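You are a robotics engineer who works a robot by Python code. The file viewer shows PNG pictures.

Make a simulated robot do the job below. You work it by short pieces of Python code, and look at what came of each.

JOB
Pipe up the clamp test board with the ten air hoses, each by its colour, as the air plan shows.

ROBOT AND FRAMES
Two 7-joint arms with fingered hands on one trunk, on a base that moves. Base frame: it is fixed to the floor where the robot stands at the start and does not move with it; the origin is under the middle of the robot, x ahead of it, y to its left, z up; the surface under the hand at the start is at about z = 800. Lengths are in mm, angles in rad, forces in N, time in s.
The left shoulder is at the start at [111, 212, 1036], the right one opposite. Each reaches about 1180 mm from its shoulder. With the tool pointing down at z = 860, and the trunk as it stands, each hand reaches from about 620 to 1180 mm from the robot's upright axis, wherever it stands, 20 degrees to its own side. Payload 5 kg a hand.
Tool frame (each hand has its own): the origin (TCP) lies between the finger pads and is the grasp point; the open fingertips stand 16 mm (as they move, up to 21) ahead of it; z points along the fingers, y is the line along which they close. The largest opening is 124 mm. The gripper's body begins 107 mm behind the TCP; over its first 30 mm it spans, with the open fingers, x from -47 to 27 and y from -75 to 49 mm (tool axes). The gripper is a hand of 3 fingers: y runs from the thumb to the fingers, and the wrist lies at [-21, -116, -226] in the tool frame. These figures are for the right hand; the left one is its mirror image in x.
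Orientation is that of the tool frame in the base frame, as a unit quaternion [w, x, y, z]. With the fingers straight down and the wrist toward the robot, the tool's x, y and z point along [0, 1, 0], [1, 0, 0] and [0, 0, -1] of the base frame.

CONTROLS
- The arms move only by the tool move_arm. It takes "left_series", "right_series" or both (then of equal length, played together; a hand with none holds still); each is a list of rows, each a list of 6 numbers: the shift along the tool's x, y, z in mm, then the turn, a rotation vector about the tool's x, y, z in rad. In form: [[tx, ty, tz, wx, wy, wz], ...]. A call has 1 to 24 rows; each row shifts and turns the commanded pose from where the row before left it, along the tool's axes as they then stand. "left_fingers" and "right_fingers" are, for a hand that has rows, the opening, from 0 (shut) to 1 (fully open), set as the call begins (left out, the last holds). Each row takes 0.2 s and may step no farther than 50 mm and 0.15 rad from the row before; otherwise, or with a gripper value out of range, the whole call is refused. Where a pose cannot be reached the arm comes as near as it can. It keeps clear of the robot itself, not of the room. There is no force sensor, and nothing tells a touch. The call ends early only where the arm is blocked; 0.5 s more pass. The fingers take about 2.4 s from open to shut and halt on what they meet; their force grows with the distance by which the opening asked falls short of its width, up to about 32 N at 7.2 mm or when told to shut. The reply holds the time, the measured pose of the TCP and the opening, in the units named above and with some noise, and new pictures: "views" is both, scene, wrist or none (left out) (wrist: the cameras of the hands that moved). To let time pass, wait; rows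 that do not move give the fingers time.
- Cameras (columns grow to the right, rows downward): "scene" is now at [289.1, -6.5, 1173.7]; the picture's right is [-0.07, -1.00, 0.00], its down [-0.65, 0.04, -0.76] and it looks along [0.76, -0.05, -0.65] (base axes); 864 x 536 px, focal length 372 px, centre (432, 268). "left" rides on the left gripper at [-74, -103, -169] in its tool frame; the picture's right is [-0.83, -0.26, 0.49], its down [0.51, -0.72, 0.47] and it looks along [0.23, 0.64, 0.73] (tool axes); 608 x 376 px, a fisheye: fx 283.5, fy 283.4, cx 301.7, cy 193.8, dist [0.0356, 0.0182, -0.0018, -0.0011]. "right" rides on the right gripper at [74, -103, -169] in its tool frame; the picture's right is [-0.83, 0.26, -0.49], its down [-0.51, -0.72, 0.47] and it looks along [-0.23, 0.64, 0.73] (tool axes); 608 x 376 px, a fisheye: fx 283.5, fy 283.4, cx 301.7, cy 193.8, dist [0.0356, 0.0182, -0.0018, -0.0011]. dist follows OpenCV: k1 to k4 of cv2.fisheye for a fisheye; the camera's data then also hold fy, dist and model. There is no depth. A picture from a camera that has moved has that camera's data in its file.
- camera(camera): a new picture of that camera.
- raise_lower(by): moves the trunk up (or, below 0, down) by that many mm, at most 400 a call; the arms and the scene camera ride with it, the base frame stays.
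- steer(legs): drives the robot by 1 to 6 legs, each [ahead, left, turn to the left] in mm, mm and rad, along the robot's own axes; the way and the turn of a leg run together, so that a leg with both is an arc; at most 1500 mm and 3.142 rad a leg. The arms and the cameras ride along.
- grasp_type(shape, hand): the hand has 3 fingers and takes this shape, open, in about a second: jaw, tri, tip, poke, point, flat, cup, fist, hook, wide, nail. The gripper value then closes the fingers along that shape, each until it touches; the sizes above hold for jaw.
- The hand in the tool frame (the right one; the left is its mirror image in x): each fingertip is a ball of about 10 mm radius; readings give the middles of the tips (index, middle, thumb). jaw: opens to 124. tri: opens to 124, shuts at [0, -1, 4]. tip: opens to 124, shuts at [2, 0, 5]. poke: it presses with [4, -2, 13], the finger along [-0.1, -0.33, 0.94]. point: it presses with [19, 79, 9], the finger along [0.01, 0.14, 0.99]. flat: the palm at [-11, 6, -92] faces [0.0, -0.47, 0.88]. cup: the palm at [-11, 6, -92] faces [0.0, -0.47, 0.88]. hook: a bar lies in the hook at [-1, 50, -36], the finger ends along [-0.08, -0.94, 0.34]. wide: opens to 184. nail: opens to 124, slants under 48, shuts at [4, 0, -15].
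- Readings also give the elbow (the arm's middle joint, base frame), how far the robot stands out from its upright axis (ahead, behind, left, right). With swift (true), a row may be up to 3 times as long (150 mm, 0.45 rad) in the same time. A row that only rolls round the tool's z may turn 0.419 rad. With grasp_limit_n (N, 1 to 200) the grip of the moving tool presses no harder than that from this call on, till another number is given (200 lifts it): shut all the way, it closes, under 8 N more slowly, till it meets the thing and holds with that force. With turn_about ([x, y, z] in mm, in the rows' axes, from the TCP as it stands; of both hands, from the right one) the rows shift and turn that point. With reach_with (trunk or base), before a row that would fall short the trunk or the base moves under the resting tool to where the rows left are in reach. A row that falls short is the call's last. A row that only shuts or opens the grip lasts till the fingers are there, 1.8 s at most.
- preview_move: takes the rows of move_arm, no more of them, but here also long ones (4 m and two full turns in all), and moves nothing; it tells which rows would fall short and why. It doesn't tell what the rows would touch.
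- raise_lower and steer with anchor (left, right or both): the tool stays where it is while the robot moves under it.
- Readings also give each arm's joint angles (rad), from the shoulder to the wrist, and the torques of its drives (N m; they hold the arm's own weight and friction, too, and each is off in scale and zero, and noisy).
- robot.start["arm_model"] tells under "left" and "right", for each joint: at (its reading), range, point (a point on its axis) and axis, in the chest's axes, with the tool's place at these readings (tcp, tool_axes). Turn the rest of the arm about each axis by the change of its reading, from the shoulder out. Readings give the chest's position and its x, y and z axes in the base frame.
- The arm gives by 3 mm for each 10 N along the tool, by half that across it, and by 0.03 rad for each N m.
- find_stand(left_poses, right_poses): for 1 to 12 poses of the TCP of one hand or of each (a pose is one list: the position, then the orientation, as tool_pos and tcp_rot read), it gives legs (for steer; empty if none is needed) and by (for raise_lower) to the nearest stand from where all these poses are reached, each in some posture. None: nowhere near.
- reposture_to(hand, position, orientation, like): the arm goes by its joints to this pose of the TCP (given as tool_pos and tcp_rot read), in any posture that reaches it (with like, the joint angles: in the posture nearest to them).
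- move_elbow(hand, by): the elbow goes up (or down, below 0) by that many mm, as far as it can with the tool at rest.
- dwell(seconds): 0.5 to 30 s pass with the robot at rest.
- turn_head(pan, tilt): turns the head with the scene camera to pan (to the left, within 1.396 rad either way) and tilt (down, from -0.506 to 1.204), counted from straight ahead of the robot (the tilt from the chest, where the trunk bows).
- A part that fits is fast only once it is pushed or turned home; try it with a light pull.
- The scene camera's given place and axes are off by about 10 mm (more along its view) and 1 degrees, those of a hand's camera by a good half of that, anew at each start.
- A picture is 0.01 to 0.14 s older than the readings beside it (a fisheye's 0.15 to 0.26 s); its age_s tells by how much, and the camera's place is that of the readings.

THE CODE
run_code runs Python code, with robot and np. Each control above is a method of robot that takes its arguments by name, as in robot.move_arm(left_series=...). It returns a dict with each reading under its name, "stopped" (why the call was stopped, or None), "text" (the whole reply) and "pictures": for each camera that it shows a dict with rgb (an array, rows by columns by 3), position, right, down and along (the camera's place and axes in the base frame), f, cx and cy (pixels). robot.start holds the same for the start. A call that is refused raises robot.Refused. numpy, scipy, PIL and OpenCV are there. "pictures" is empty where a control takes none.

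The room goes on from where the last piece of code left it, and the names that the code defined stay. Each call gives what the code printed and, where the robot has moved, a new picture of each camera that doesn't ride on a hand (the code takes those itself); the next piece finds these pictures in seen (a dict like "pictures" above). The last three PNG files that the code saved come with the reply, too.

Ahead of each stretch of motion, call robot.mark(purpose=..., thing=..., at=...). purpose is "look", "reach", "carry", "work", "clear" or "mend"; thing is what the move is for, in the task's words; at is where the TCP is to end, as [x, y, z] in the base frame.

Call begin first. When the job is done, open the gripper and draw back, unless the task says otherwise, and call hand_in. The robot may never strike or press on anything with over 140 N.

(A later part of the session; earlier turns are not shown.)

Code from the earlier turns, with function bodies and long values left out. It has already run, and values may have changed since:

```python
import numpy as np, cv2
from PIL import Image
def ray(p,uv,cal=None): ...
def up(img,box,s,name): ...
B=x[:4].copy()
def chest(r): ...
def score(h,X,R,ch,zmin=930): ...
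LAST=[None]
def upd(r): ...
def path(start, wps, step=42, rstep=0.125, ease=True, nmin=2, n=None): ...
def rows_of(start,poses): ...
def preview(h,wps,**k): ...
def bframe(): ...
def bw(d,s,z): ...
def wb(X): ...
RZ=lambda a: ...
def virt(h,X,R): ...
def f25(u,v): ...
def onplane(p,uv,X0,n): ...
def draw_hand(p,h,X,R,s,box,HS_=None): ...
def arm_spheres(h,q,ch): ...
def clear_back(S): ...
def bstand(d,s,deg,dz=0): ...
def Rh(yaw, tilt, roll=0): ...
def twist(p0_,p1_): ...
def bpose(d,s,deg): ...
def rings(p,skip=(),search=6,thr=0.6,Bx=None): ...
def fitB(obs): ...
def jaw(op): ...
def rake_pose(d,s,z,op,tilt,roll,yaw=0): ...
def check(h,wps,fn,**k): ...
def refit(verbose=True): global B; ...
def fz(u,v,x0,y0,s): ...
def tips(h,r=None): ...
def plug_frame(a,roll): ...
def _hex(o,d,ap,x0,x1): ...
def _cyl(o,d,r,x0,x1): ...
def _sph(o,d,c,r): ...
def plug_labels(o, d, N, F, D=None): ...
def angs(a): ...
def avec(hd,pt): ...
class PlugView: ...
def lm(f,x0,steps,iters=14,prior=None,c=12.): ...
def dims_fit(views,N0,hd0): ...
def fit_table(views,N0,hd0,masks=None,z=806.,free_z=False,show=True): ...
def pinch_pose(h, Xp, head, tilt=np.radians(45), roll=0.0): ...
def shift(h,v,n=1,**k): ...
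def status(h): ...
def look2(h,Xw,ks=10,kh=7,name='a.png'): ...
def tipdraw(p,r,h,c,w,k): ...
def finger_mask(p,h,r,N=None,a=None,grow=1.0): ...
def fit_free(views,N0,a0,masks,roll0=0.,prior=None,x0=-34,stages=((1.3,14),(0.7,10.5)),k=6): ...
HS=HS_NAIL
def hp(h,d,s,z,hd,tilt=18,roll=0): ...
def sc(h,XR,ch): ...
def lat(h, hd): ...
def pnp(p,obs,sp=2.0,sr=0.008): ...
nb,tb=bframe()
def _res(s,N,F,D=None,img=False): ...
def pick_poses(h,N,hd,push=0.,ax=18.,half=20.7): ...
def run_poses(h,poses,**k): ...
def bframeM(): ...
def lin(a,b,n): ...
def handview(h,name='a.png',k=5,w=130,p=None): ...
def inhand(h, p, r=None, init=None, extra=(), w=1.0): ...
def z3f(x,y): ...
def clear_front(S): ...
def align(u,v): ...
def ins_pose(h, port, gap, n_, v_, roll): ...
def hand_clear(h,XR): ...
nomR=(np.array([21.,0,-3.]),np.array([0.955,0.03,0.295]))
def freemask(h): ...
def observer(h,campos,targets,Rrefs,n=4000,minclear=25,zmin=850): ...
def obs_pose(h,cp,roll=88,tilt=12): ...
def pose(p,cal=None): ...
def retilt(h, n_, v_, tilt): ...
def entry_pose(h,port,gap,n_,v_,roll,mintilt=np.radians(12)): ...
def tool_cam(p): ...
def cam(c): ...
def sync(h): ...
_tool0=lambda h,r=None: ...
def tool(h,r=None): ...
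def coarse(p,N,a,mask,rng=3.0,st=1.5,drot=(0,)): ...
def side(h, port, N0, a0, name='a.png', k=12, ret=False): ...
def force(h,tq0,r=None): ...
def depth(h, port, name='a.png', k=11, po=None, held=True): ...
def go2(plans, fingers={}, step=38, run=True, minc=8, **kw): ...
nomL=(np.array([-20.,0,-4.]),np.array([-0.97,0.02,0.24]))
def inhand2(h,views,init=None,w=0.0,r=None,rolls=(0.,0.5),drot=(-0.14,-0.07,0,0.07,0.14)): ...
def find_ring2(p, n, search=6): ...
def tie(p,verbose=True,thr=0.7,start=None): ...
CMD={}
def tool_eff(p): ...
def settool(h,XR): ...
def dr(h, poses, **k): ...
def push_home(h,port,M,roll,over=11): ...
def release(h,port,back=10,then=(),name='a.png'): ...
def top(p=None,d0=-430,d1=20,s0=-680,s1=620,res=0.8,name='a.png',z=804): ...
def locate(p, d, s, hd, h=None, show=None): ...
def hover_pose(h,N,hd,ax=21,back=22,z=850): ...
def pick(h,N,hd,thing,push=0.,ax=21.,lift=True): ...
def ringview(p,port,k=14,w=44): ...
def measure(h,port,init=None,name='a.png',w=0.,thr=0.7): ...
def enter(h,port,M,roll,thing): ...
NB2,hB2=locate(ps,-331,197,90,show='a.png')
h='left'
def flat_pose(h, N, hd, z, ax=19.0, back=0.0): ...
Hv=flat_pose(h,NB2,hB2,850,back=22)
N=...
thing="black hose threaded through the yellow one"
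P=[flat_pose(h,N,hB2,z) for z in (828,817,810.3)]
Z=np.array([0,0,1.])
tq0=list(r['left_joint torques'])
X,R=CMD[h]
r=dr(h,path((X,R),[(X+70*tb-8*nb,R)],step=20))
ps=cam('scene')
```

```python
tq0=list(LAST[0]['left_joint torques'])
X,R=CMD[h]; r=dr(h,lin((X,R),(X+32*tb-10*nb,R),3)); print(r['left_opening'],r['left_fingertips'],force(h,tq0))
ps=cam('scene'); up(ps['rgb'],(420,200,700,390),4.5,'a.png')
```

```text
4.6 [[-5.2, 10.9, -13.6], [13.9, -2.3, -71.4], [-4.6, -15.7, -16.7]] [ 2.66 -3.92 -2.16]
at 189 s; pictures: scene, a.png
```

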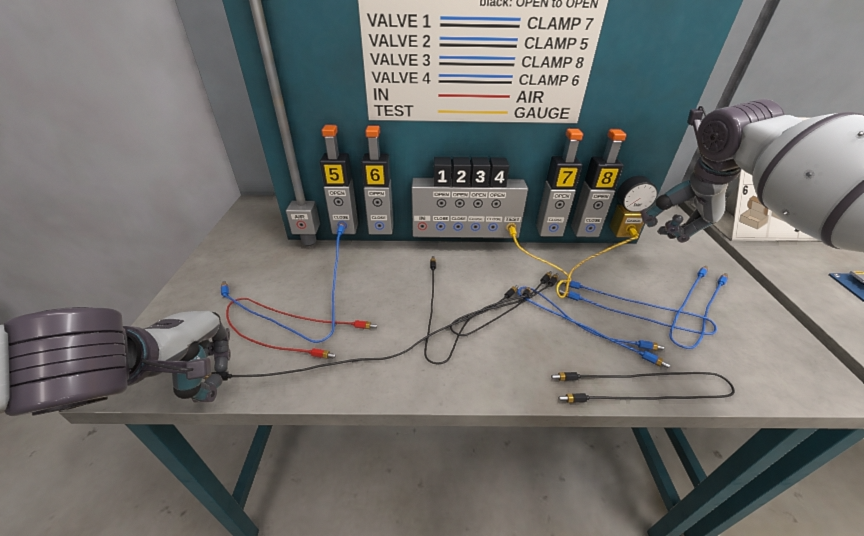

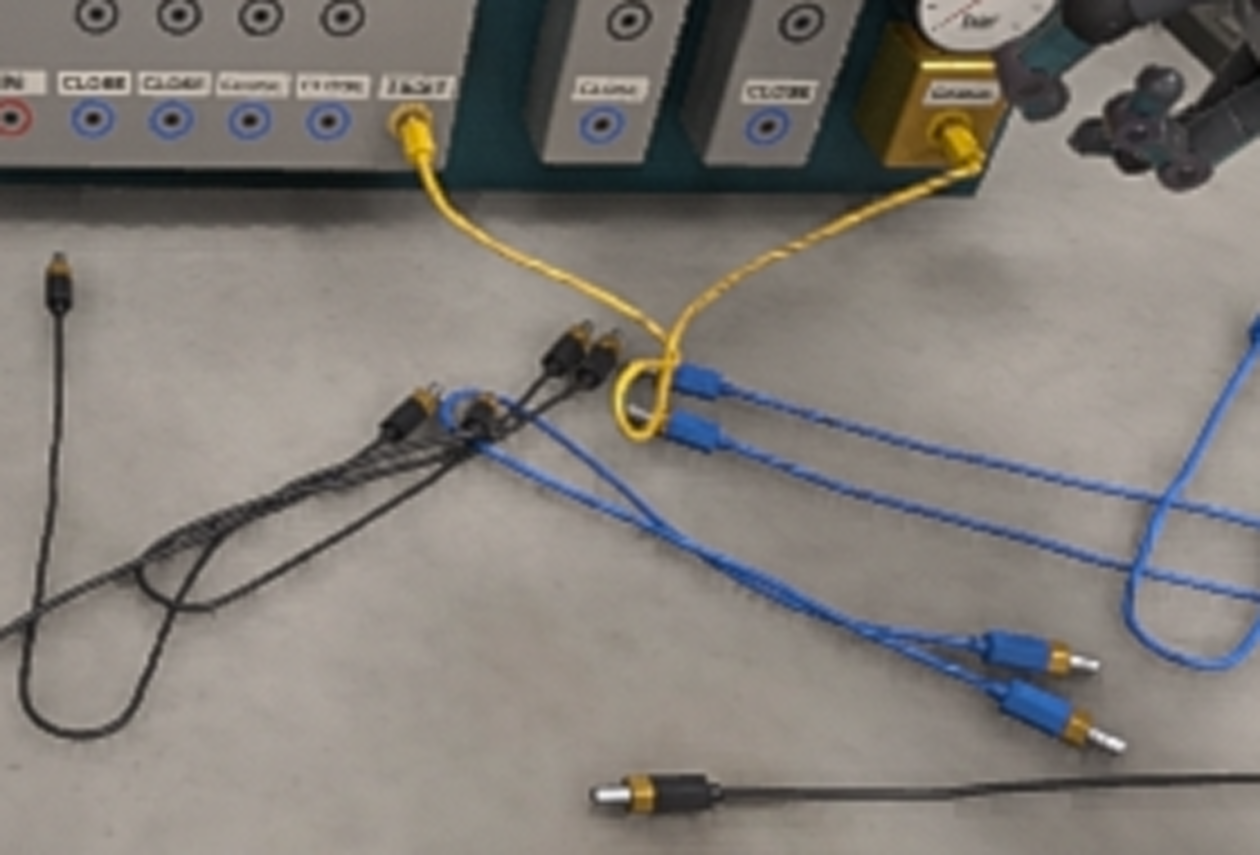

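```python
top(ps,-430,0,-400,620,0.75,name='a.png'); print(wb(CMD[h][0]))
pl=cam('left'); Image.fromarray(cv2.resize(pl['rgb'],None,fx=2,fy=2,interpolation=cv2.INTER_CUBIC)).save('b.png')
```

```text
[-377.2   415.18  831.28]
at 189 s; pictures: a.png, b.png
```

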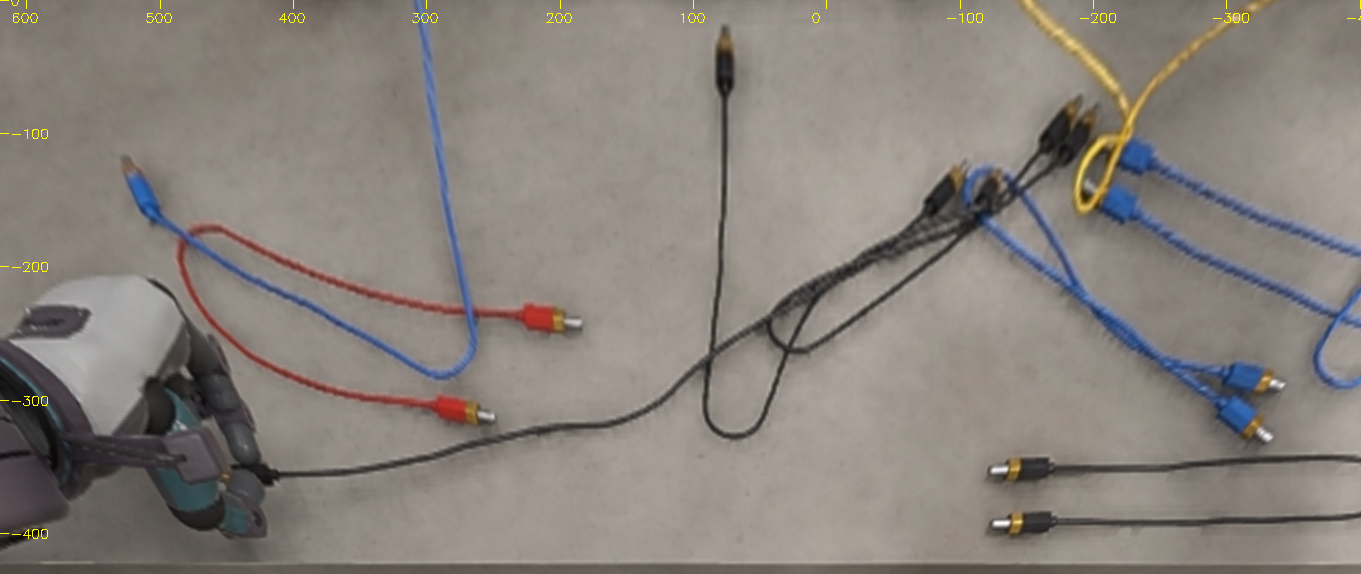

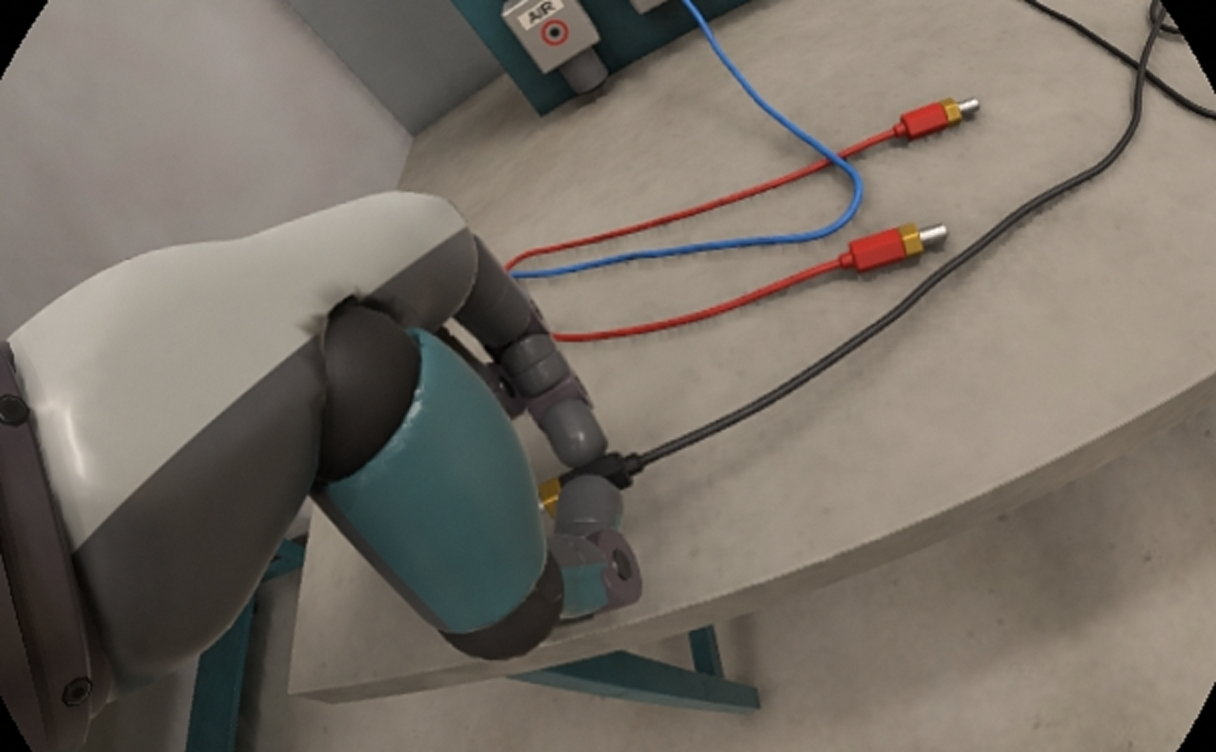

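```python
X,R=CMD[h]; T=hp(h,-560,560,860,-70,0,0)
print(round(sc(h,T,chest(LAST[0])),2)); print(preview(h,[T])[:200])
robot.mark(purpose="carry", thing=thing, at=T[0].tolist())
r=dr(h,path((X,R),[T],step=28)); print(r['left_opening'],r['left_joint angles'])
ps=cam('scene'); top(ps,-430,0,-400,620,0.75,name='a.png');
```

```text
-1
left hand would fall short: row 6, 7 (row 6: joint 4 at its end (1 is at the shoulder); short by 32.0 mm and 0.052 rad; the last pose is in reach with the trunk moved by 50.0 mm; with reach_with the r
4.6 [2.239, 1.813, -2.065, 2.512, 0.548, -1.143, 1.368]
at 191 s; pictures: scene, a.png
```

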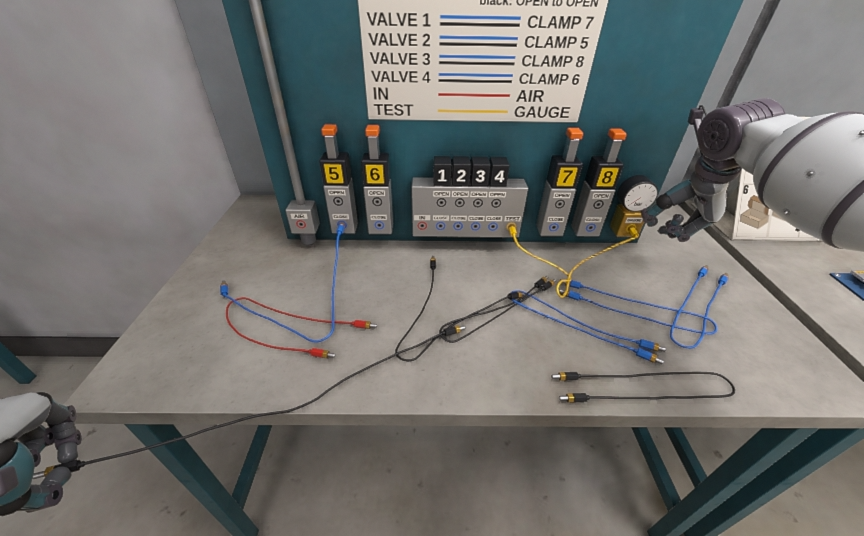

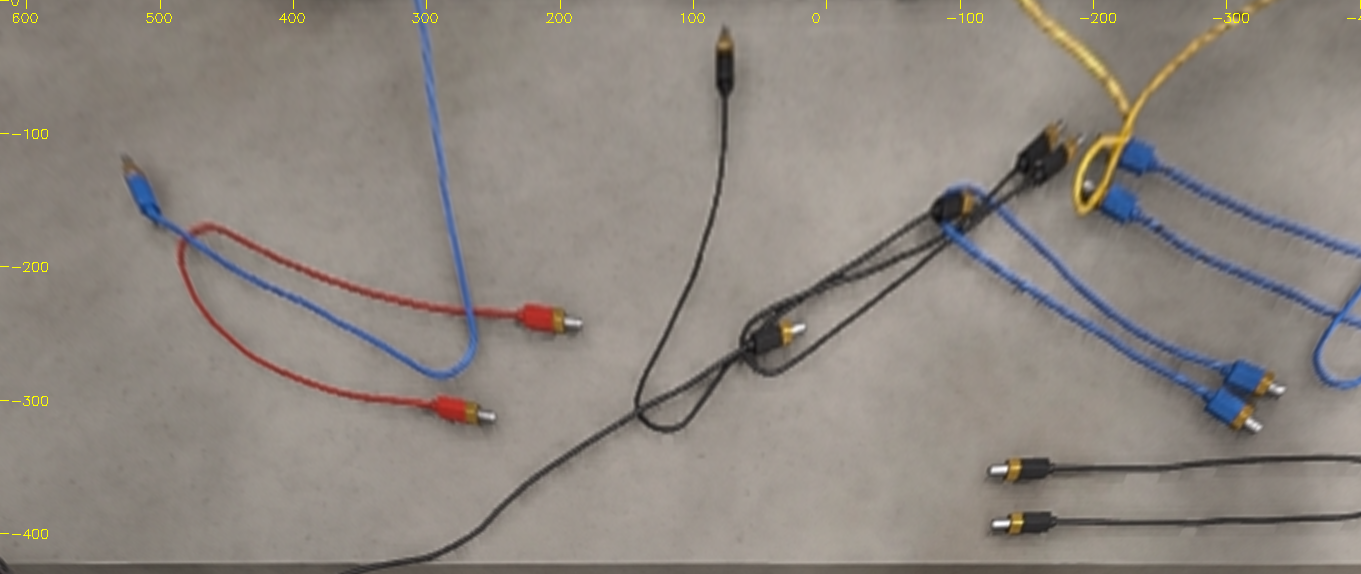

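```python
CMD[h]=_tool0(h,robot.camera(camera='scene')) if False else LAST[0].get(h+'_raw',None)
ps=cam('scene'); CMD[h]=tool(h); print(wb(CMD[h][0]))
up((255*(ps['rgb']/255.)**0.7).astype(np.uint8),(385,265,585,375),6.5,'a.png')
```

```text
[-559.33  565.1   844.98]
at 191 s; pictures: a.png
```

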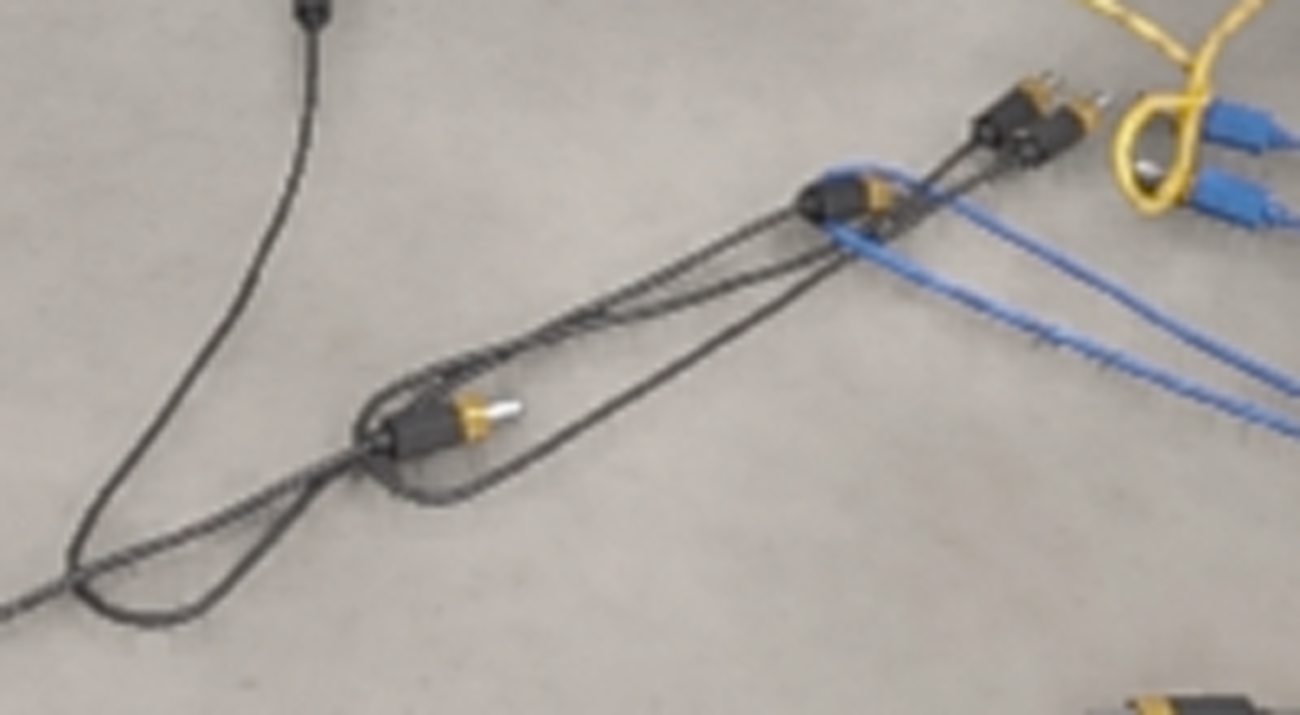

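```python
def godr(h,wps,step=28,**k):
    ps_=path(CMD[h],wps,step=step); t=robot.preview_move(**{h+'_series':rows_of(CMD[h],ps_)})['text']
    if not t.startswith('every'): print('NOT RUN',t[:300]); return None
    return dr(h,ps_,**k)
T=hp(h,-530,700,850,-75,0,0); print(round(sc(h,T,chest(LAST[0])),2), LAST[0]['left_elbow'])
robot.mark(purpose="carry", thing=thing, at=T[0].tolist())
r=godr(h,[T],step=22)
if r: print(r['left_opening'],r['left_joint angles'],wb(np.array(r['left_elbow'])))
ps=cam('scene'); top(ps,-430,0,-400,620,0.75,name='a.png');
```

```text
0.28 [-216.3, 527.1, 1153.2]
4.6 [2.244, 1.895, -2.005, 2.199, 0.794, -0.834, 0.932] [-1026.41   764.51  1151.7 ]
at 193 s; pictures: scene, a.png
```

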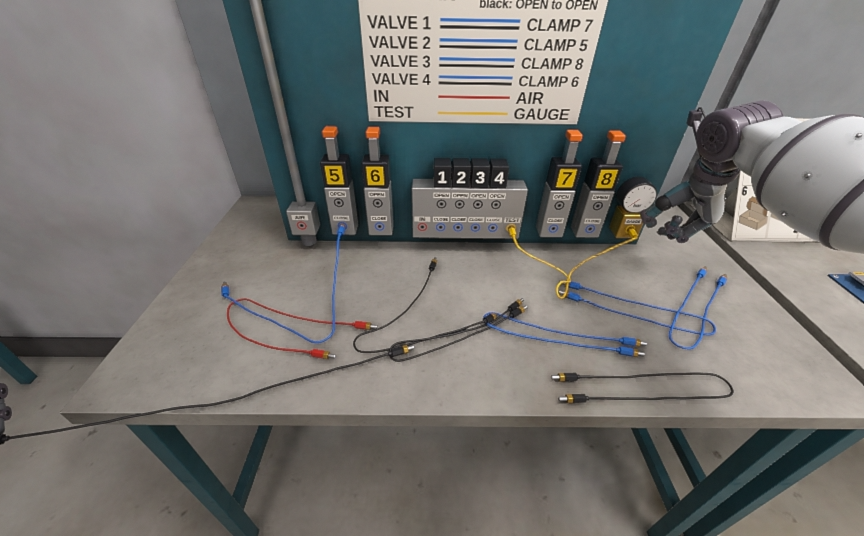

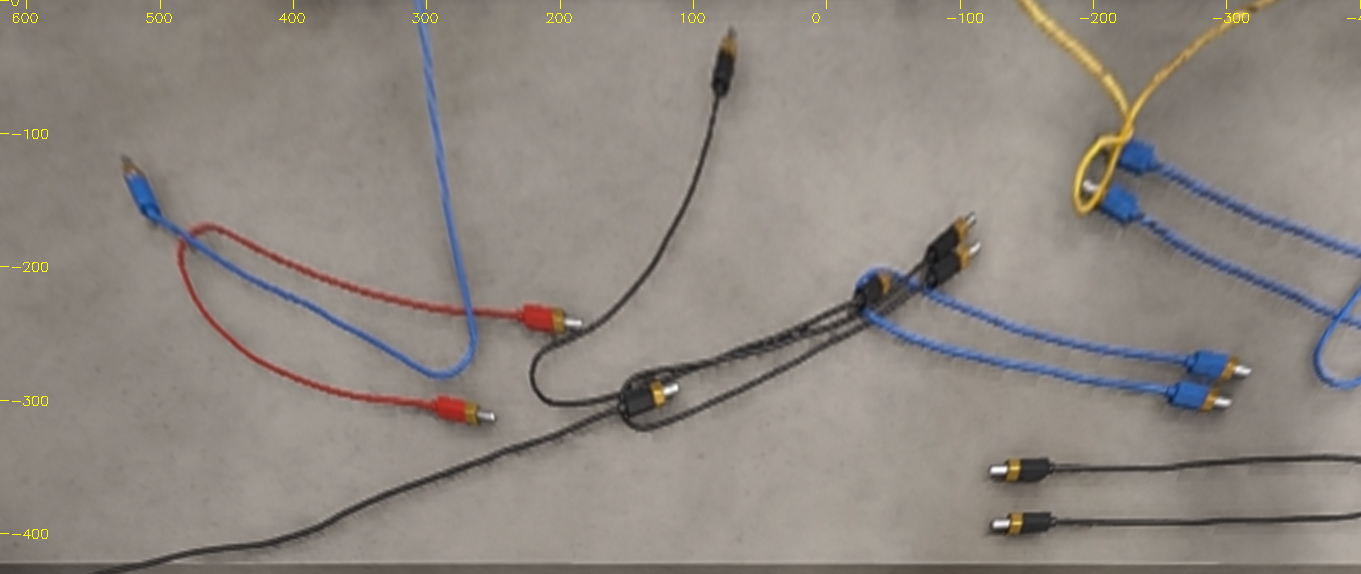

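```python
ch=chest(LAST[0])
for T_ in [(-660,740,850,-90),(-660,740,850,-75),(-660,740,850,-105),(-440,640,980,-110),(-250,600,812,-120),(-250,600,812,-110)]:
    print(T_,round(sc(h,hp(h,*T_,0,0),ch),2))
T=hp(h,-660,735,850,-90,0,0)
r=godr(h,[T],step=22)
if r: print(r['left_opening'],r['left_joint angles'],wb(np.array(r['left_elbow'])))
ps=cam('scene'); top(ps,-430,0,-400,620,0.75,name='a.png');
```

```text
(-660, 740, 850, -90) 0.32
(-660, 740, 850, -75) 0.24
(-660, 740, 850, -105) 0.4
(-440, 640, 980, -110) 0.43
(-250, 600, 812, -120) 0.9
(-250, 600, 812, -110) 0.83
4.6 [2.018, 2.182, -1.862, 2.203, 1.272, -0.543, 0.178] [-1152.11   712.43  1197.2 ]
at 195 s; pictures: scene, a.png
```

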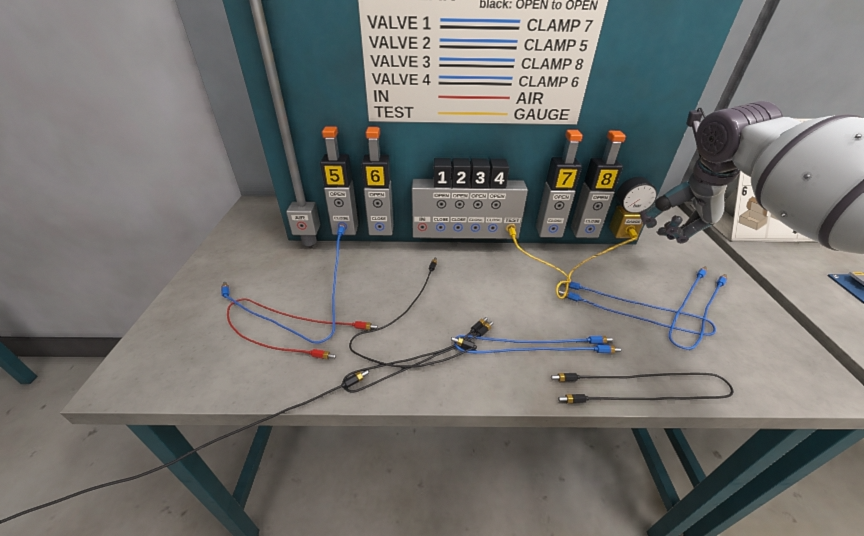

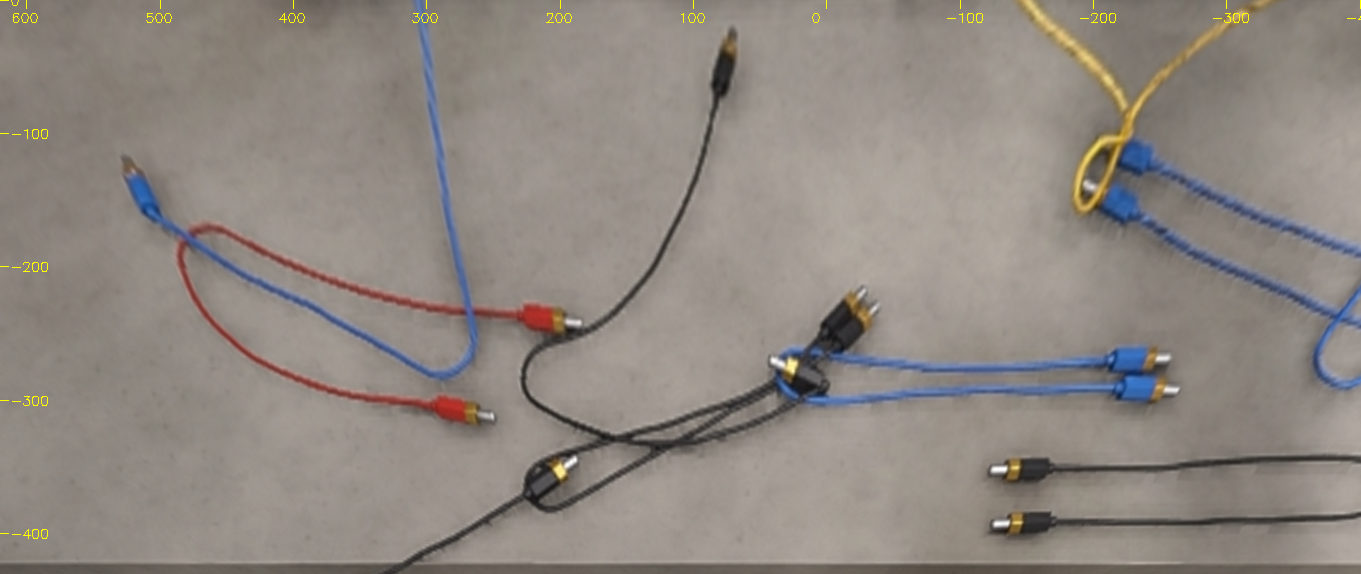

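```python
T=hp(h,-255,595,811,-112,0,0)
robot.mark(purpose="carry", thing=thing, at=T[0].tolist())
r=godr(h,[hp(h,-520,750,930,-100,0,0),hp(h,-385,720,960,-108,0,0),hp(h,-320,630,900,-112,0,0),hp(h,-258,596,828,-112,0,0),T],step=36)
if r: print(r['left_opening'],r['left_joint angles'],wb(tips(h)[0]),wb(np.array(r['left_raw'][0])))
ps=cam('scene'); top(ps,-430,0,-400,700,0.8,name='a.png');
```

```text
6.3 [1.899, 1.251, -1.649, 1.634, 1.408, -0.583, 0.12] [-242.94  589.16  812.05] [-208.33  547.61  796.6 ]
at 199 s; pictures: scene, a.png
```

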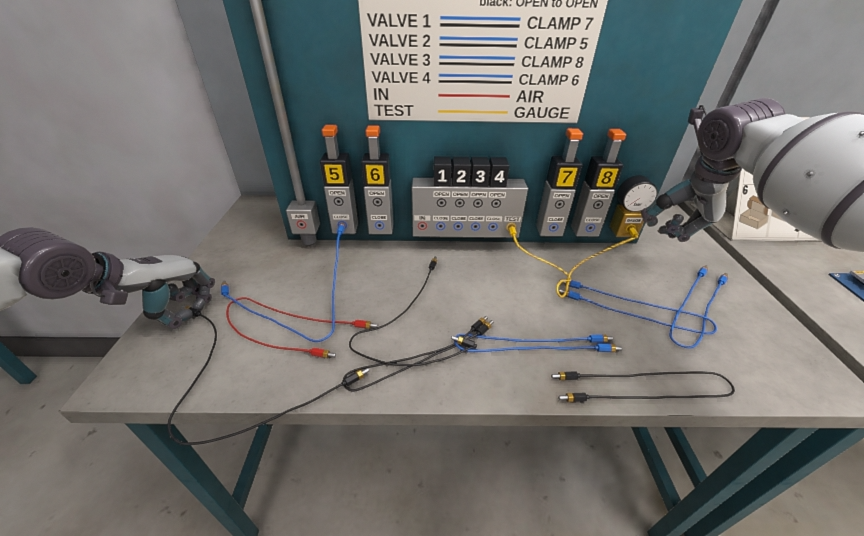

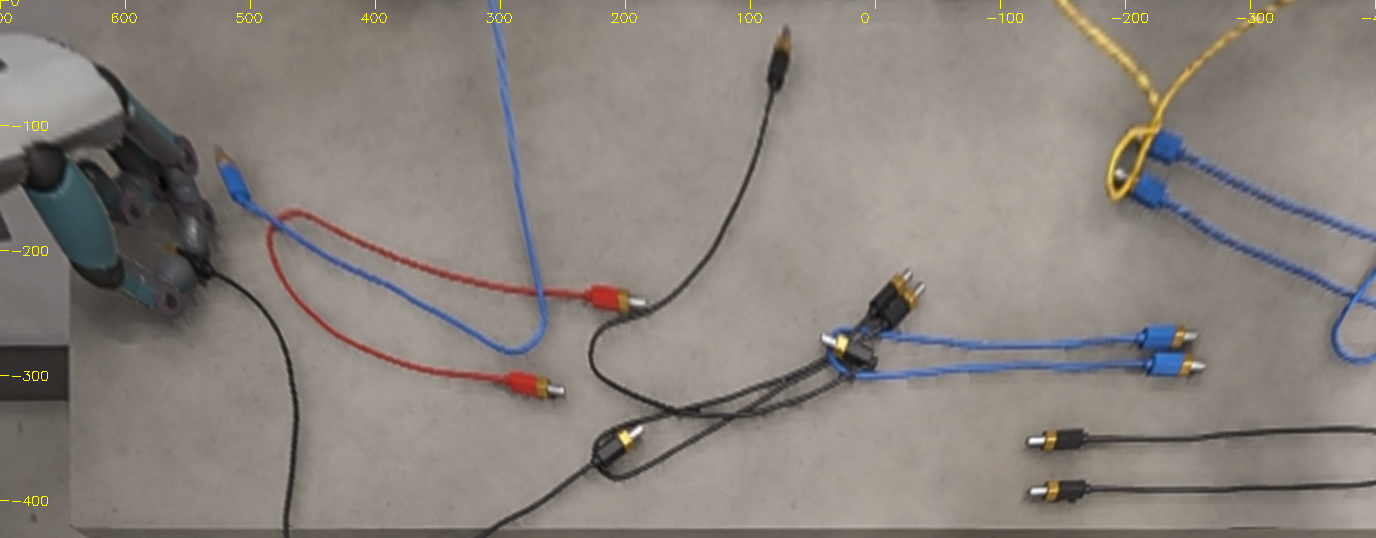

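```python
def raw(h):
    r=upd(robot.camera(camera=h)) if False else None
def resync(h):
    p=cam(h); print(list(p['r'].keys())[:40]); return p
CMD[h]=LAST[0]['left_raw']; settool(h,CMD[h])
X,R=CMD[h]; robot.mark(purpose="clear", thing=thing, at=(X+45*Z).tolist())
dr(h,[(X,R)],left_fingers=0.17); dr(h,[(X+14*Z,R),(X+40*Z,R)])
CMD[h]=LAST[0]['left_raw']; settool(h,CMD[h])
ps=cam('scene'); print(list(ps['r'].keys()))
NA1,hA1=locate(ps,-34,71,-6,show='a.png')
Hv=hover_pose(h,NA1,hA1)
robot.mark(purpose="reach", thing="black hose plug lying under the IN port", at=pick_poses(h,NA1,hA1,ax=21)[-1][0].tolist())
r=go2({'left':[hp(h,-210,440,915,-80,8,0),hp(h,-150,180,915,-30,15,0),Hv]})
if r:
    p=cam(h); tie(p); CMD[h]=tool_eff(p); settool(h,CMD[h]); N,hd=locate(p,*wb(NA1)[:2],np.degrees(hA1-B[3]),h=h,show='b.png')
```

```text
Traceback (most recent call last):
  File "code135", line 9, in <module>
    ps=cam('scene'); print(list(ps['r'].keys()))
                                ~~^^^^^
KeyError: 'r'
at 202 s; pictures: scene
```

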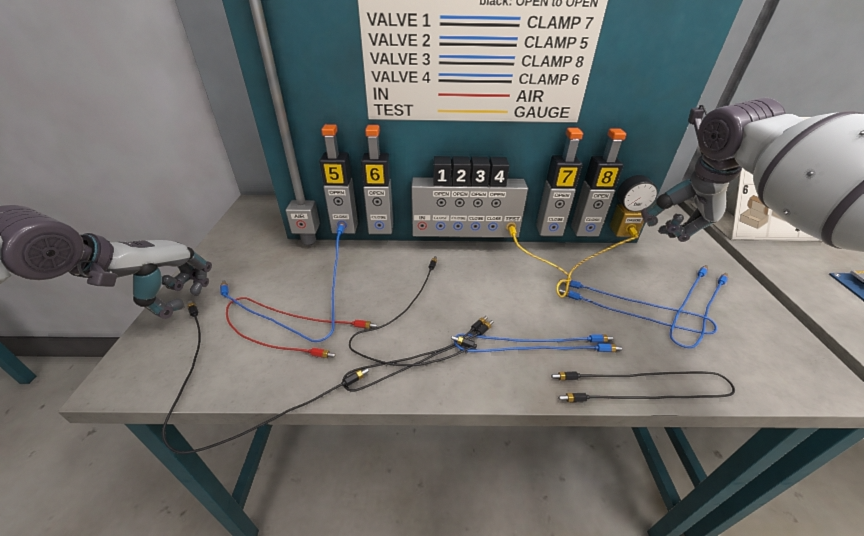

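```python
ps=cam('scene')
NA1,hA1=locate(ps,-34,71,-6,show='a.png')
Hv=hover_pose(h,NA1,hA1)
robot.mark(purpose="reach", thing="black hose plug lying under the IN port", at=pick_poses(h,NA1,hA1,ax=21)[-1][0].tolist())
r=go2({'left':[hp(h,-210,440,915,-80,8,0),hp(h,-150,180,915,-30,15,0),Hv]})
if r:
    p=cam(h); tie(p); CMD[h]=tool_eff(p); settool(h,CMD[h]); N,hd=locate(p,*wb(NA1)[:2],np.degrees(hA1-B[3]),h=h,show='b.png')
```

```text
plug at [-39.6  73.8 806. ] heading -14.0 cost 0.54
left rows 18 clear board/parts/bench [102.  59.  39.]
between arms 271
left err [-3.1  4.5  1.3] q [ 1.9   0.16 -1.53  1.19  0.74 -1.86  2.52] open 19.8
left rings ['6O', '6C', 'IN', '1O', '2O', '1C', '2C', '3C'] rms 0.12 cal [-0.9  6.6  5.1] [-0.24 -0.02  0.68]
plug at [-40.2  73.5 806. ] heading -14.5 cost 0.62
at 206 s; pictures: scene, a.png, b.png
```

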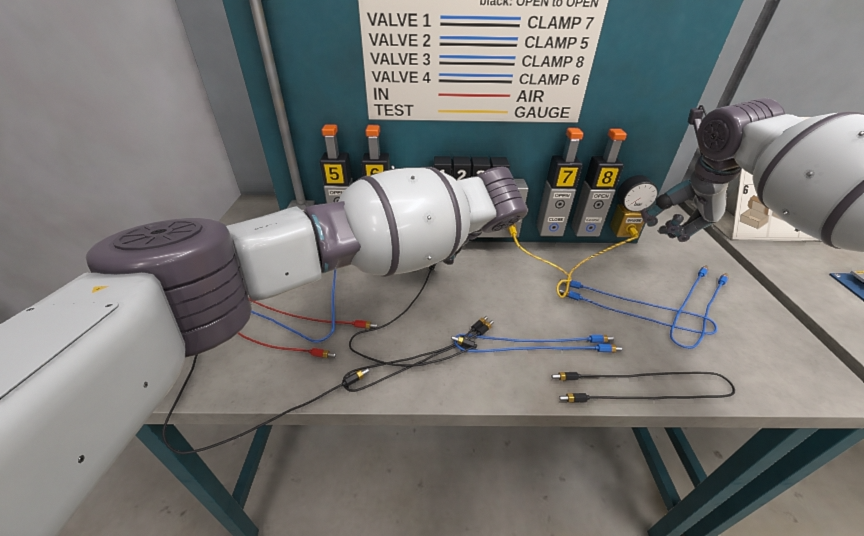

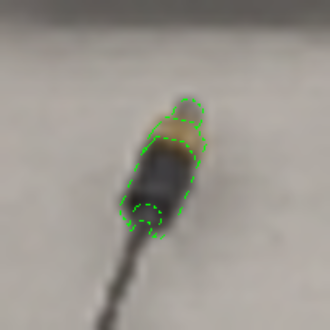

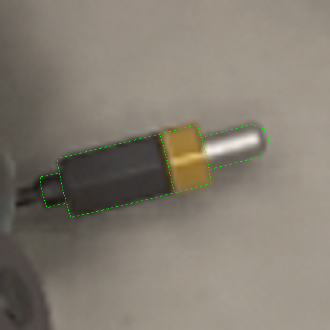

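```python
tasks={'park':('left',hp('left',-380,-30,811,-70,18)),'D':('left',hp('left',-290,-225,811,-90,18)),
'6C-20':('left',ins_pose('left','6C',-14,*nomL,-20)),'6C-45':('left',ins_pose('left','6C',-14,*nomL,-45)),
'4C-45':('left',ins_pose('left','4C',-14,*nomL,-45)),'4C-30':('left',ins_pose('left','4C',-14,*nomL,-30)),'3C-45':('left',ins_pose('left','3C',-14,*nomL,-45)),
'F_L':('left',hp('left',-100,-563,811,-45,18)),'F_R':('right',hp('right',-100,-563,811,-45,18)),'8C_L':('left',ins_pose('left','8C',-14,*nomL,-45)),'7C_L':('left',ins_pose('left','7C',-14,*nomL,-45)),
'E_R':('right',hp('right',-150,-220,811,72,18)),'7C_R':('right',ins_pose('right','7C',-14,*nomR,25)),'1C_R':('right',ins_pose('right','1C',-14,*nomR,-14)),'3C_R':('right',ins_pose('right','3C',-14,*nomR,-14)),
'obsR-200':('right',obs_pose('right',(-120,-220,1035))),'obsR-450':('right',obs_pose('right',(-120,-450,1035))),'H2':('left',hp('left',-140,515,811,20,18)),'red':('left',hp('left',-240,210,811,-95,18))}
st=[(-990,220,0),(-990,88,0),(-990,-100,0),(-990,-250,0),(-940,-100,0)]
print(st)
for k,(hh,XR) in tasks.items():
    print('%9s'%k,[round(float(sc(hh,XR,bstand(*s_,dz=140))),2) for s_ in st], hand_clear(hh,XR))
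print(chest(LAST[0])[0],bstand(-990,88,0,dz=140)[0])
```

```text
[(-990, 220, 0), (-990, 88, 0), (-990, -100, 0), (-990, -250, 0), (-940, -100, 0)]
     park [0.42, 0.47, 0.38, 0.35, 0.28] [369. 322.   0.]
        D [0.14, 0.44, 0.74, 0.6, 0.63] [270. 223.   0.]
    6C-20 [0.47, 0.56, 0.74, 0.81, 0.61] [16.  5. 66.]
    6C-45 [0.62, 0.73, 0.91, 0.64, 0.86] [16. -4. 49.]
    4C-45 [-1.0, 0.38, 0.69, 0.8, 0.56] [16.  5. 49.]
    4C-30 [-1.0, 0.25, 0.53, 0.69, 0.47] [16.  5. 59.]
    3C-45 [0.07, 0.49, 0.69, 0.87, 0.61] [16.  5. 49.]
      F_L [-1.0, -1.0, -1.0, -1.0, -1.0] [128. 111.   0.]
      F_R [-1.0, -1.0, 0.37, 0.22, 0.29] [62. 42.  0.]
     8C_L [-1.0, -1.0, 0.31, 0.6, 0.38] [16. -4. 49.]
     7C_L [-1.0, -1.0, 0.5, 0.7, 0.52] [16.  6. 49.]
      E_R [1.05, 0.93, 0.91, 0.81, 0.77] [138.  91.   0.]
     7C_R [0.81, 0.69, 0.54, 0.46, 0.49] [29. -8. 62.]
     1C_R [0.44, 0.25, -1.0, -1.0, -1.0] [ 29. -18.  64.]
     3C_R [0.47, 0.32, -1.0, -1.0, 0.09] [29.  6. 64.]
 obsR-200 [0.86, 0.98, 0.76, 0.6, 0.73] [148. 102.  61.]
 obsR-450 [0.57, 0.76, 0.9, 0.8, 0.95] [149. 120.  61.]
       H2 [0.25, 0.36, 0.53, 0.53, 0.51] [99. 68.  0.]
      red [0.76, 0.71, 0.79, 0.98, 0.67] [219. 172.   0.]
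[ -42.6 -136.9 1191. ] [ -38.64 -140.37 1327.4 ]
at 206 s; pictures: none, as the robot has not moved
```

```python
st=[(-990,300,0),(-990,220,0),(-990,88,0),(-990,-100,0),(-990,-250,0),(-940,-100,0)]
print(st)
for k,(hh,XR) in tasks.items():
    print('%9s'%k,[round(float(sc(hh,XR,bstand(*s_))),2) for s_ in st], hand_clear(hh,XR))
print(np.round(HS))
print(nomR,nomL)
for hh,nom,rolls in (('left',nomL,(-10,-15,-20,-25,-30,-35,-40,-45,-50,-55,-60)),('right',nomR,(-25,-20,-14,-10,0,10,15,20,25,30,35,40,45,50,55))):
    print(hh,rolls)
    for port in ('AIR','5O','6C','6O','IN','1C','2C','3C','4C','7C','7O','8C','8O'):
        print('%5s'%port,[int(hand_clear(hh,ins_pose(hh,port,-14,*nom,ro))[1]) for ro in rolls])
```

```text
[(-990, 300, 0), (-990, 220, 0), (-990, 88, 0), (-990, -100, 0), (-990, -250, 0), (-940, -100, 0)]
     park [0.29, 0.32, 0.36, 0.19, 0.16, 0.09] [369. 322.   0.]
        D [-1.0, 0.17, 0.46, 0.57, 0.44, 0.46] [270. 223.   0.]
    6C-20 [0.35, 0.48, 0.47, 0.65, 0.67, 0.5] [16.  5. 66.]
    6C-45 [0.5, 0.55, 0.66, 0.65, 0.8, 0.79] [16. -4. 49.]
    4C-45 [-1.0, 0.09, 0.47, 0.58, 0.66, 0.46] [16.  5. 49.]
    4C-30 [-1.0, -1.0, 0.34, 0.51, 0.64, 0.43] [16.  5. 59.]
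    3C-45 [-1.0, 0.25, 0.52, 0.62, 0.75, 0.5] [16.  5. 49.]
      F_L [-1.0, -1.0, -1.0, -1.0, 0.02, -1.0] [128. 111.   0.]
      F_R [-1.0, -1.0, 0.43, 0.24, 0.11, 0.15] [62. 42.  0.]
     8C_L [-1.0, -1.0, -1.0, 0.38, 0.56, 0.36] [16. -4. 49.]
     7C_L [-1.0, -1.0, 0.04, 0.48, 0.58, 0.44] [16.  6. 49.]
      E_R [1.0, 0.89, 0.77, 0.74, 0.71, 0.6] [138.  91.   0.]
     7C_R [0.71, 0.64, 0.67, 0.49, 0.4, 0.39] [29. -8. 62.]
     1C_R [0.35, 0.38, 0.28, -1.0, -1.0, -1.0] [ 29. -18.  64.]
     3C_R [0.44, 0.24, 0.35, -1.0, -1.0, 0.18] [29.  6. 64.]
 obsR-200 [0.68, 0.76, 0.83, 0.65, 0.57, 0.51] [148. 102.  61.]
 obsR-450 [0.37, 0.49, 0.68, 0.86, 0.73, 0.82] [149. 120.  61.]
       H2 [0.01, 0.03, 0.15, 0.43, 0.65, 0.33] [99. 68.  0.]
      red [0.66, 0.59, 0.55, 0.63, 0.82, 0.51] [219. 172.   0.]
[[  -3.  -16.  -16.   11.]
 [  -3.  -32.  -20.   11.]
 [  -2.  -48.  -24.   14.]
 [  -2.  -52.  -42.   12.]
 [  -2.  -54.  -60.   15.]
 [  -3.  -45.  -82.   19.]
 [  -3.  -38. -108.   20.]
 [  -6.   12.  -14.   10.]
 [  -7.   36.  -24.   12.]
 [  -8.   54.  -52.   13.]
 [  -9.   45.  -76.   13.]
 [ -12.   35. -100.   17.]
 [ -12.   35. -100.   17.]
 [  14.   -4.  -57.   10.]
 [  16.   15.  -42.   13.]
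 [  18.   42.  -50.   13.]
 [  16.   38.  -75.   13.]
 [  14.   35. -100.   17.]
 [ -10.   10. -115.   20.]
 [  14.   10. -115.   20.]
 [  -6.  -30. -130.   25.]
 [  12.  -30. -130.   25.]
 [  15.  -68. -158.   36.]
 [  19.  -85. -183.   42.]
 [ -76. -110. -182.   22.]
 [ -50.  -98. -178.   10.]
 [  40.  -45. -115.    7.]]
(array([21.,  0., -3.]), array([0.95, 0.03, 0.29])) (array([-20.,   0.,  -4.]), array([-0.97,  0.02,  0.24]))
left (-10, -15, -20, -25, -30, -35, -40, -45, -50, -55, -60)
  AIR [-18, 0, 6, -13, -21, -17, 1, 6, 6, 5, 5]
   5O [6, 6, 6, 6, 6, 6, 6, 5, -13, -21, -21]
   6C [6, 6, 5, -14, -22, -18, 0, -4, -22, -22, -14]
   6O [6, 6, 6, 6, 6, 6, 6, 6, 6, 6, 6]
   IN [6, 6, 6, 6, 6, 6, 6, 6, -9, -22, -22]
   1C [5, 5, 5, 5, 5, 5, 5, 5, 5, 5, -1]
   2C [5, 5, 5, 5, 5, 5, 5, 5, 5, 5, 5]
   3C [5, 5, 5, 5, 5, 5, 5, 5, 5, 5, 5]
   4C [5, 5, 5, 5, 5, 5, 5, 5, 5, 5, 5]
   7C [-22, -8, 5, -14, -22, -18, 0, 6, 6, 6, 6]
   7O [6, 6, 6, 6, 6, 6, 6, 6, 6, 6, 6]
   8C [6, 6, 5, -14, -22, -18, 0, -4, -22, -22, -14]
   8O [6, 6, 6, 6, 6, 6, 6, 6, 6, 6, 6]
right (-25, -20, -14, -10, 0, 10, 15, 20, 25, 30, 35, 40, 45, 50, 55)
  AIR [6, 6, 7, 7, 7, 7, 7, 7, -6, -8, -7, 6, 6, -8, -10]
   5O [6, 7, 7, 7, -8, -7, 5, 7, 7, 7, 7, 7, 7, 7, 7]
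   6C [-8, -8, -2, 7, -5, -10, -4, 7, -8, -10, -10, 4, 7, 7, 7]
   6O [-8, -8, -2, 7, 7, 7, 7, 7, 7, 7, 7, 7, 7, 7, 7]
   IN [-18, -18, -16, -3, -10, -7, 6, 6, 6, 6, 6, 6, 6, 6, 6]
   1C [-9, -18, -18, -12, -1, 6, 6, 6, 6, 6, 6, 6, 6, 6, 6]
   2C [-18, -18, -18, -5, 6, 6, 6, 6, 6, 6, 6, 6, 6, 6, 6]
   3C [-6, 5, 6, 6, 6, 6, 6, 6, 6, 6, 6, 6, 6, 6, 6]
   4C [2, 6, -6, -2, 6, 6, 6, 6, 6, 6, 6, 6, 6, 6, 6]
   7C [-15, -15, -11, -2, 7, 7, 7, 7, -8, -10, -10, 4, -1, -10, -10]
   7O [6, 7, 7, 7, 7, 7, 7, 7, 7, 7, 7, 7, 7, 7, 7]
   8C [2, 7, 7, 7, -5, -10, -4, 7, -8, -10, -10, 4, 7, 7, 7]
   8O [6, 7, 7, 7, 7, 7, 7, 7, 7, 7, 7, 7, 7, 7, 7]
at 206 s; pictures: none, as the robot has not moved
```

```python
thing="black hose plug lying under the IN port"
r=pick(h,N,hd,thing); p,im=handview(h)
if r['left_opening']>2.5:
    T=hp(h,-378,-25,811,-70,18,0)
    robot.mark(purpose="carry", thing=thing, at=T[0].tolist())
    r=godr(h,[hp(h,-170,60,880,-30,18,0),hp(h,-330,-15,870,-62,18,0),hp(h,-378,-25,826,-70,18,0),T],step=34,grasp_limit_n=8)
    print(r['left_opening'],(bframeM()@(r['left_raw'][0]-CMD[h][0])).round(1))
```

```text
shut: open 10.5 tips [-5.8, 13.2, -15.3] [-3.0, -16.0, -18.4]
lifted: open 5.5
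7.0 [ 3.4 -2.2  0.6]
at 213 s; pictures: scene, a.png
```

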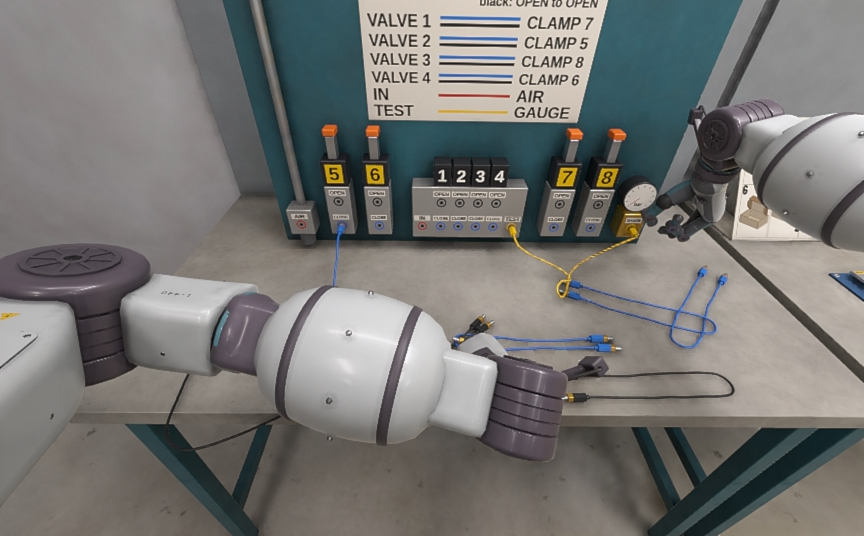

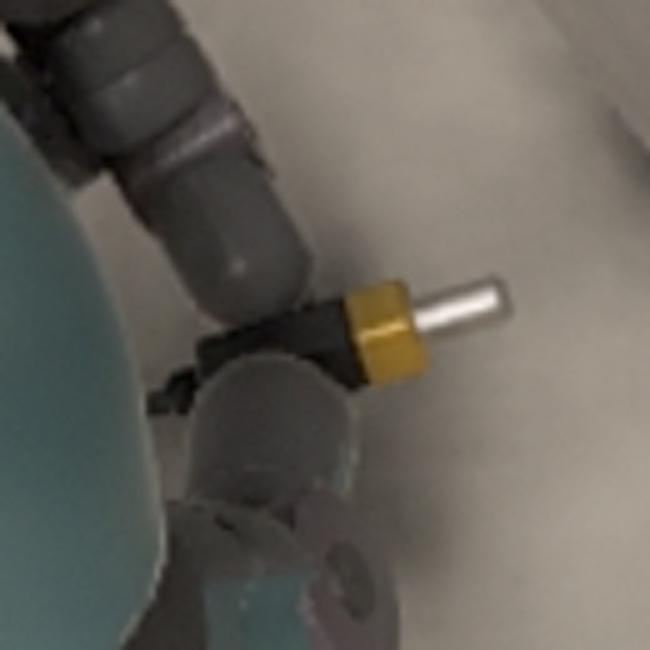

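```python
X,R=CMD[h]; robot.mark(purpose="clear", thing=thing, at=(X+45*Z).tolist())
dr(h,[(X,R)],left_fingers=0.17); dr(h,[(X+14*Z,R),(X+38*Z,R)])
CMD[h]=LAST[0]['left_raw']; settool(h,CMD[h])
ps=cam('scene')
Hv=hp(h,-312,-200,880,-90,18,0)
robot.mark(purpose="reach", thing="blue hose, first plug", at=hp(h,-313,-228,811,-90,18,0)[0].tolist())
r=go2({'left':[Hv]},fingers={'left':0.45})
print(r['left_fingertips'],r['left_opening'])
p=cam(h); Image.fromarray(cv2.resize(p['rgb'],None,fx=2,fy=2,interpolation=cv2.INTER_CUBIC)).save('a.png')
```

```text
left rows 7 clear board/parts/bench [292. 245.  39.]
between arms 136
left err [-3.2 -0.7 -1.2] q [ 1.98  0.1  -1.66  1.76  0.69 -1.41  2.  ] open 54.8
[[-1.5, 37.2, -8.5], [13.0, -5.0, -56.0], [-1.5, -39.1, -10.0]] 54.8
at 218 s; pictures: scene, a.png
```

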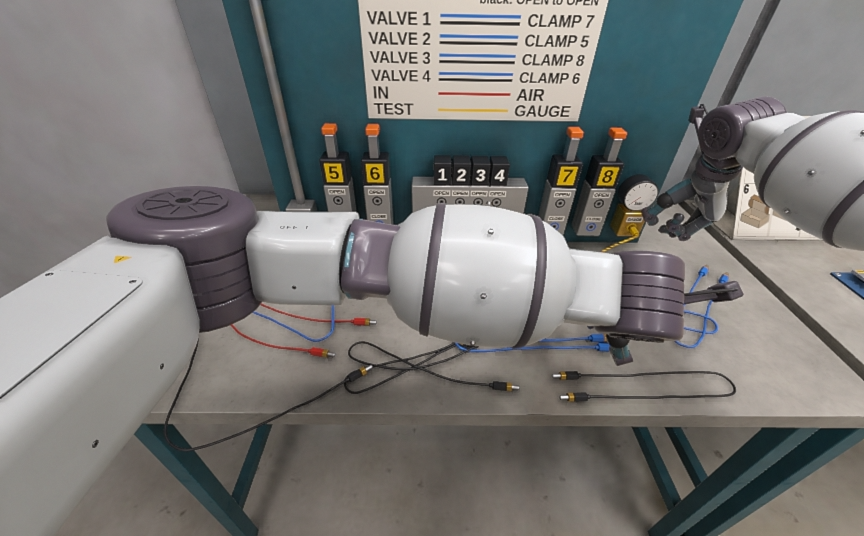

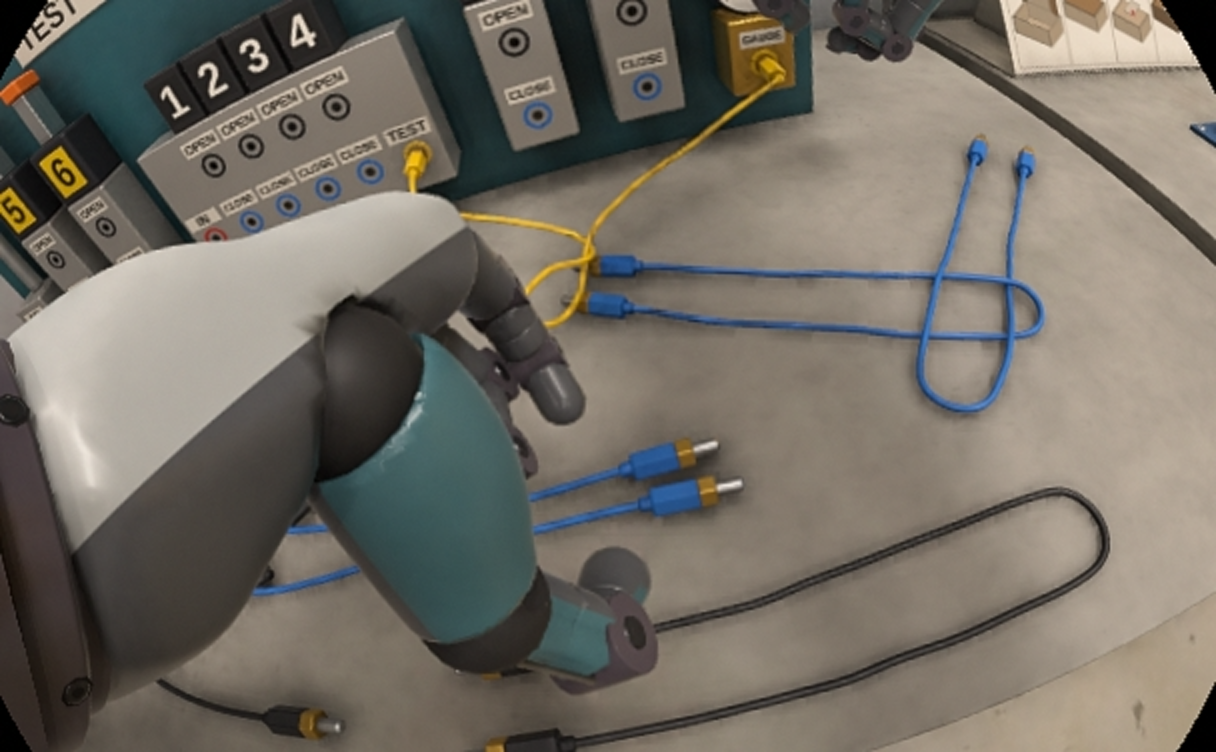

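```python
tie(p); CMD[h]=tool_eff(p); settool(h,CMD[h]); X,R=CMD[h]
for uv,x0 in (((561,399),-1.5),((530,360),-3),((490,295),-5),((613,578),-1.5),((612,640),-2)):
    o,d=ray(p,np.array(uv)/2-.25); ot=R.T@(o-X); dt=R.T@d[0]; print((ot+dt*(x0-ot[0])/dt[0]).round(1))
ND2,hD2=locate(p,-291,-252,-90,h=h,show='a.png'); ND1,hD1=locate(p,-268,-246,-90,h=h,show='b.png')
up((255*(ps['rgb']/255.)**0.7).astype(np.uint8),(420,300,520,370),8,'c.png')
```

```text
left rings ['5O', '6O', '1O', '2O', '3O', '4O', '1C', '2C', '3C', '4C', '7O', '7C', '8C'] rms 0.04 cal [0.8 6.9 5.2] [ 0.05 -0.22  0.33]
[-1.5 38.8 -8.3]
[ -3.   44.4 -29.1]
[ -5.   60.5 -51.8]
[ -1.5 -38.  -10.4]
[ -2.  -60.6 -24.6]
plug at [-294.4 -248.3  806. ] heading -92.9 cost 1.26
plug at [-271.3 -242.6  806. ] heading -88.5 cost 1.06
at 218 s; pictures: a.png, b.png, c.png
```

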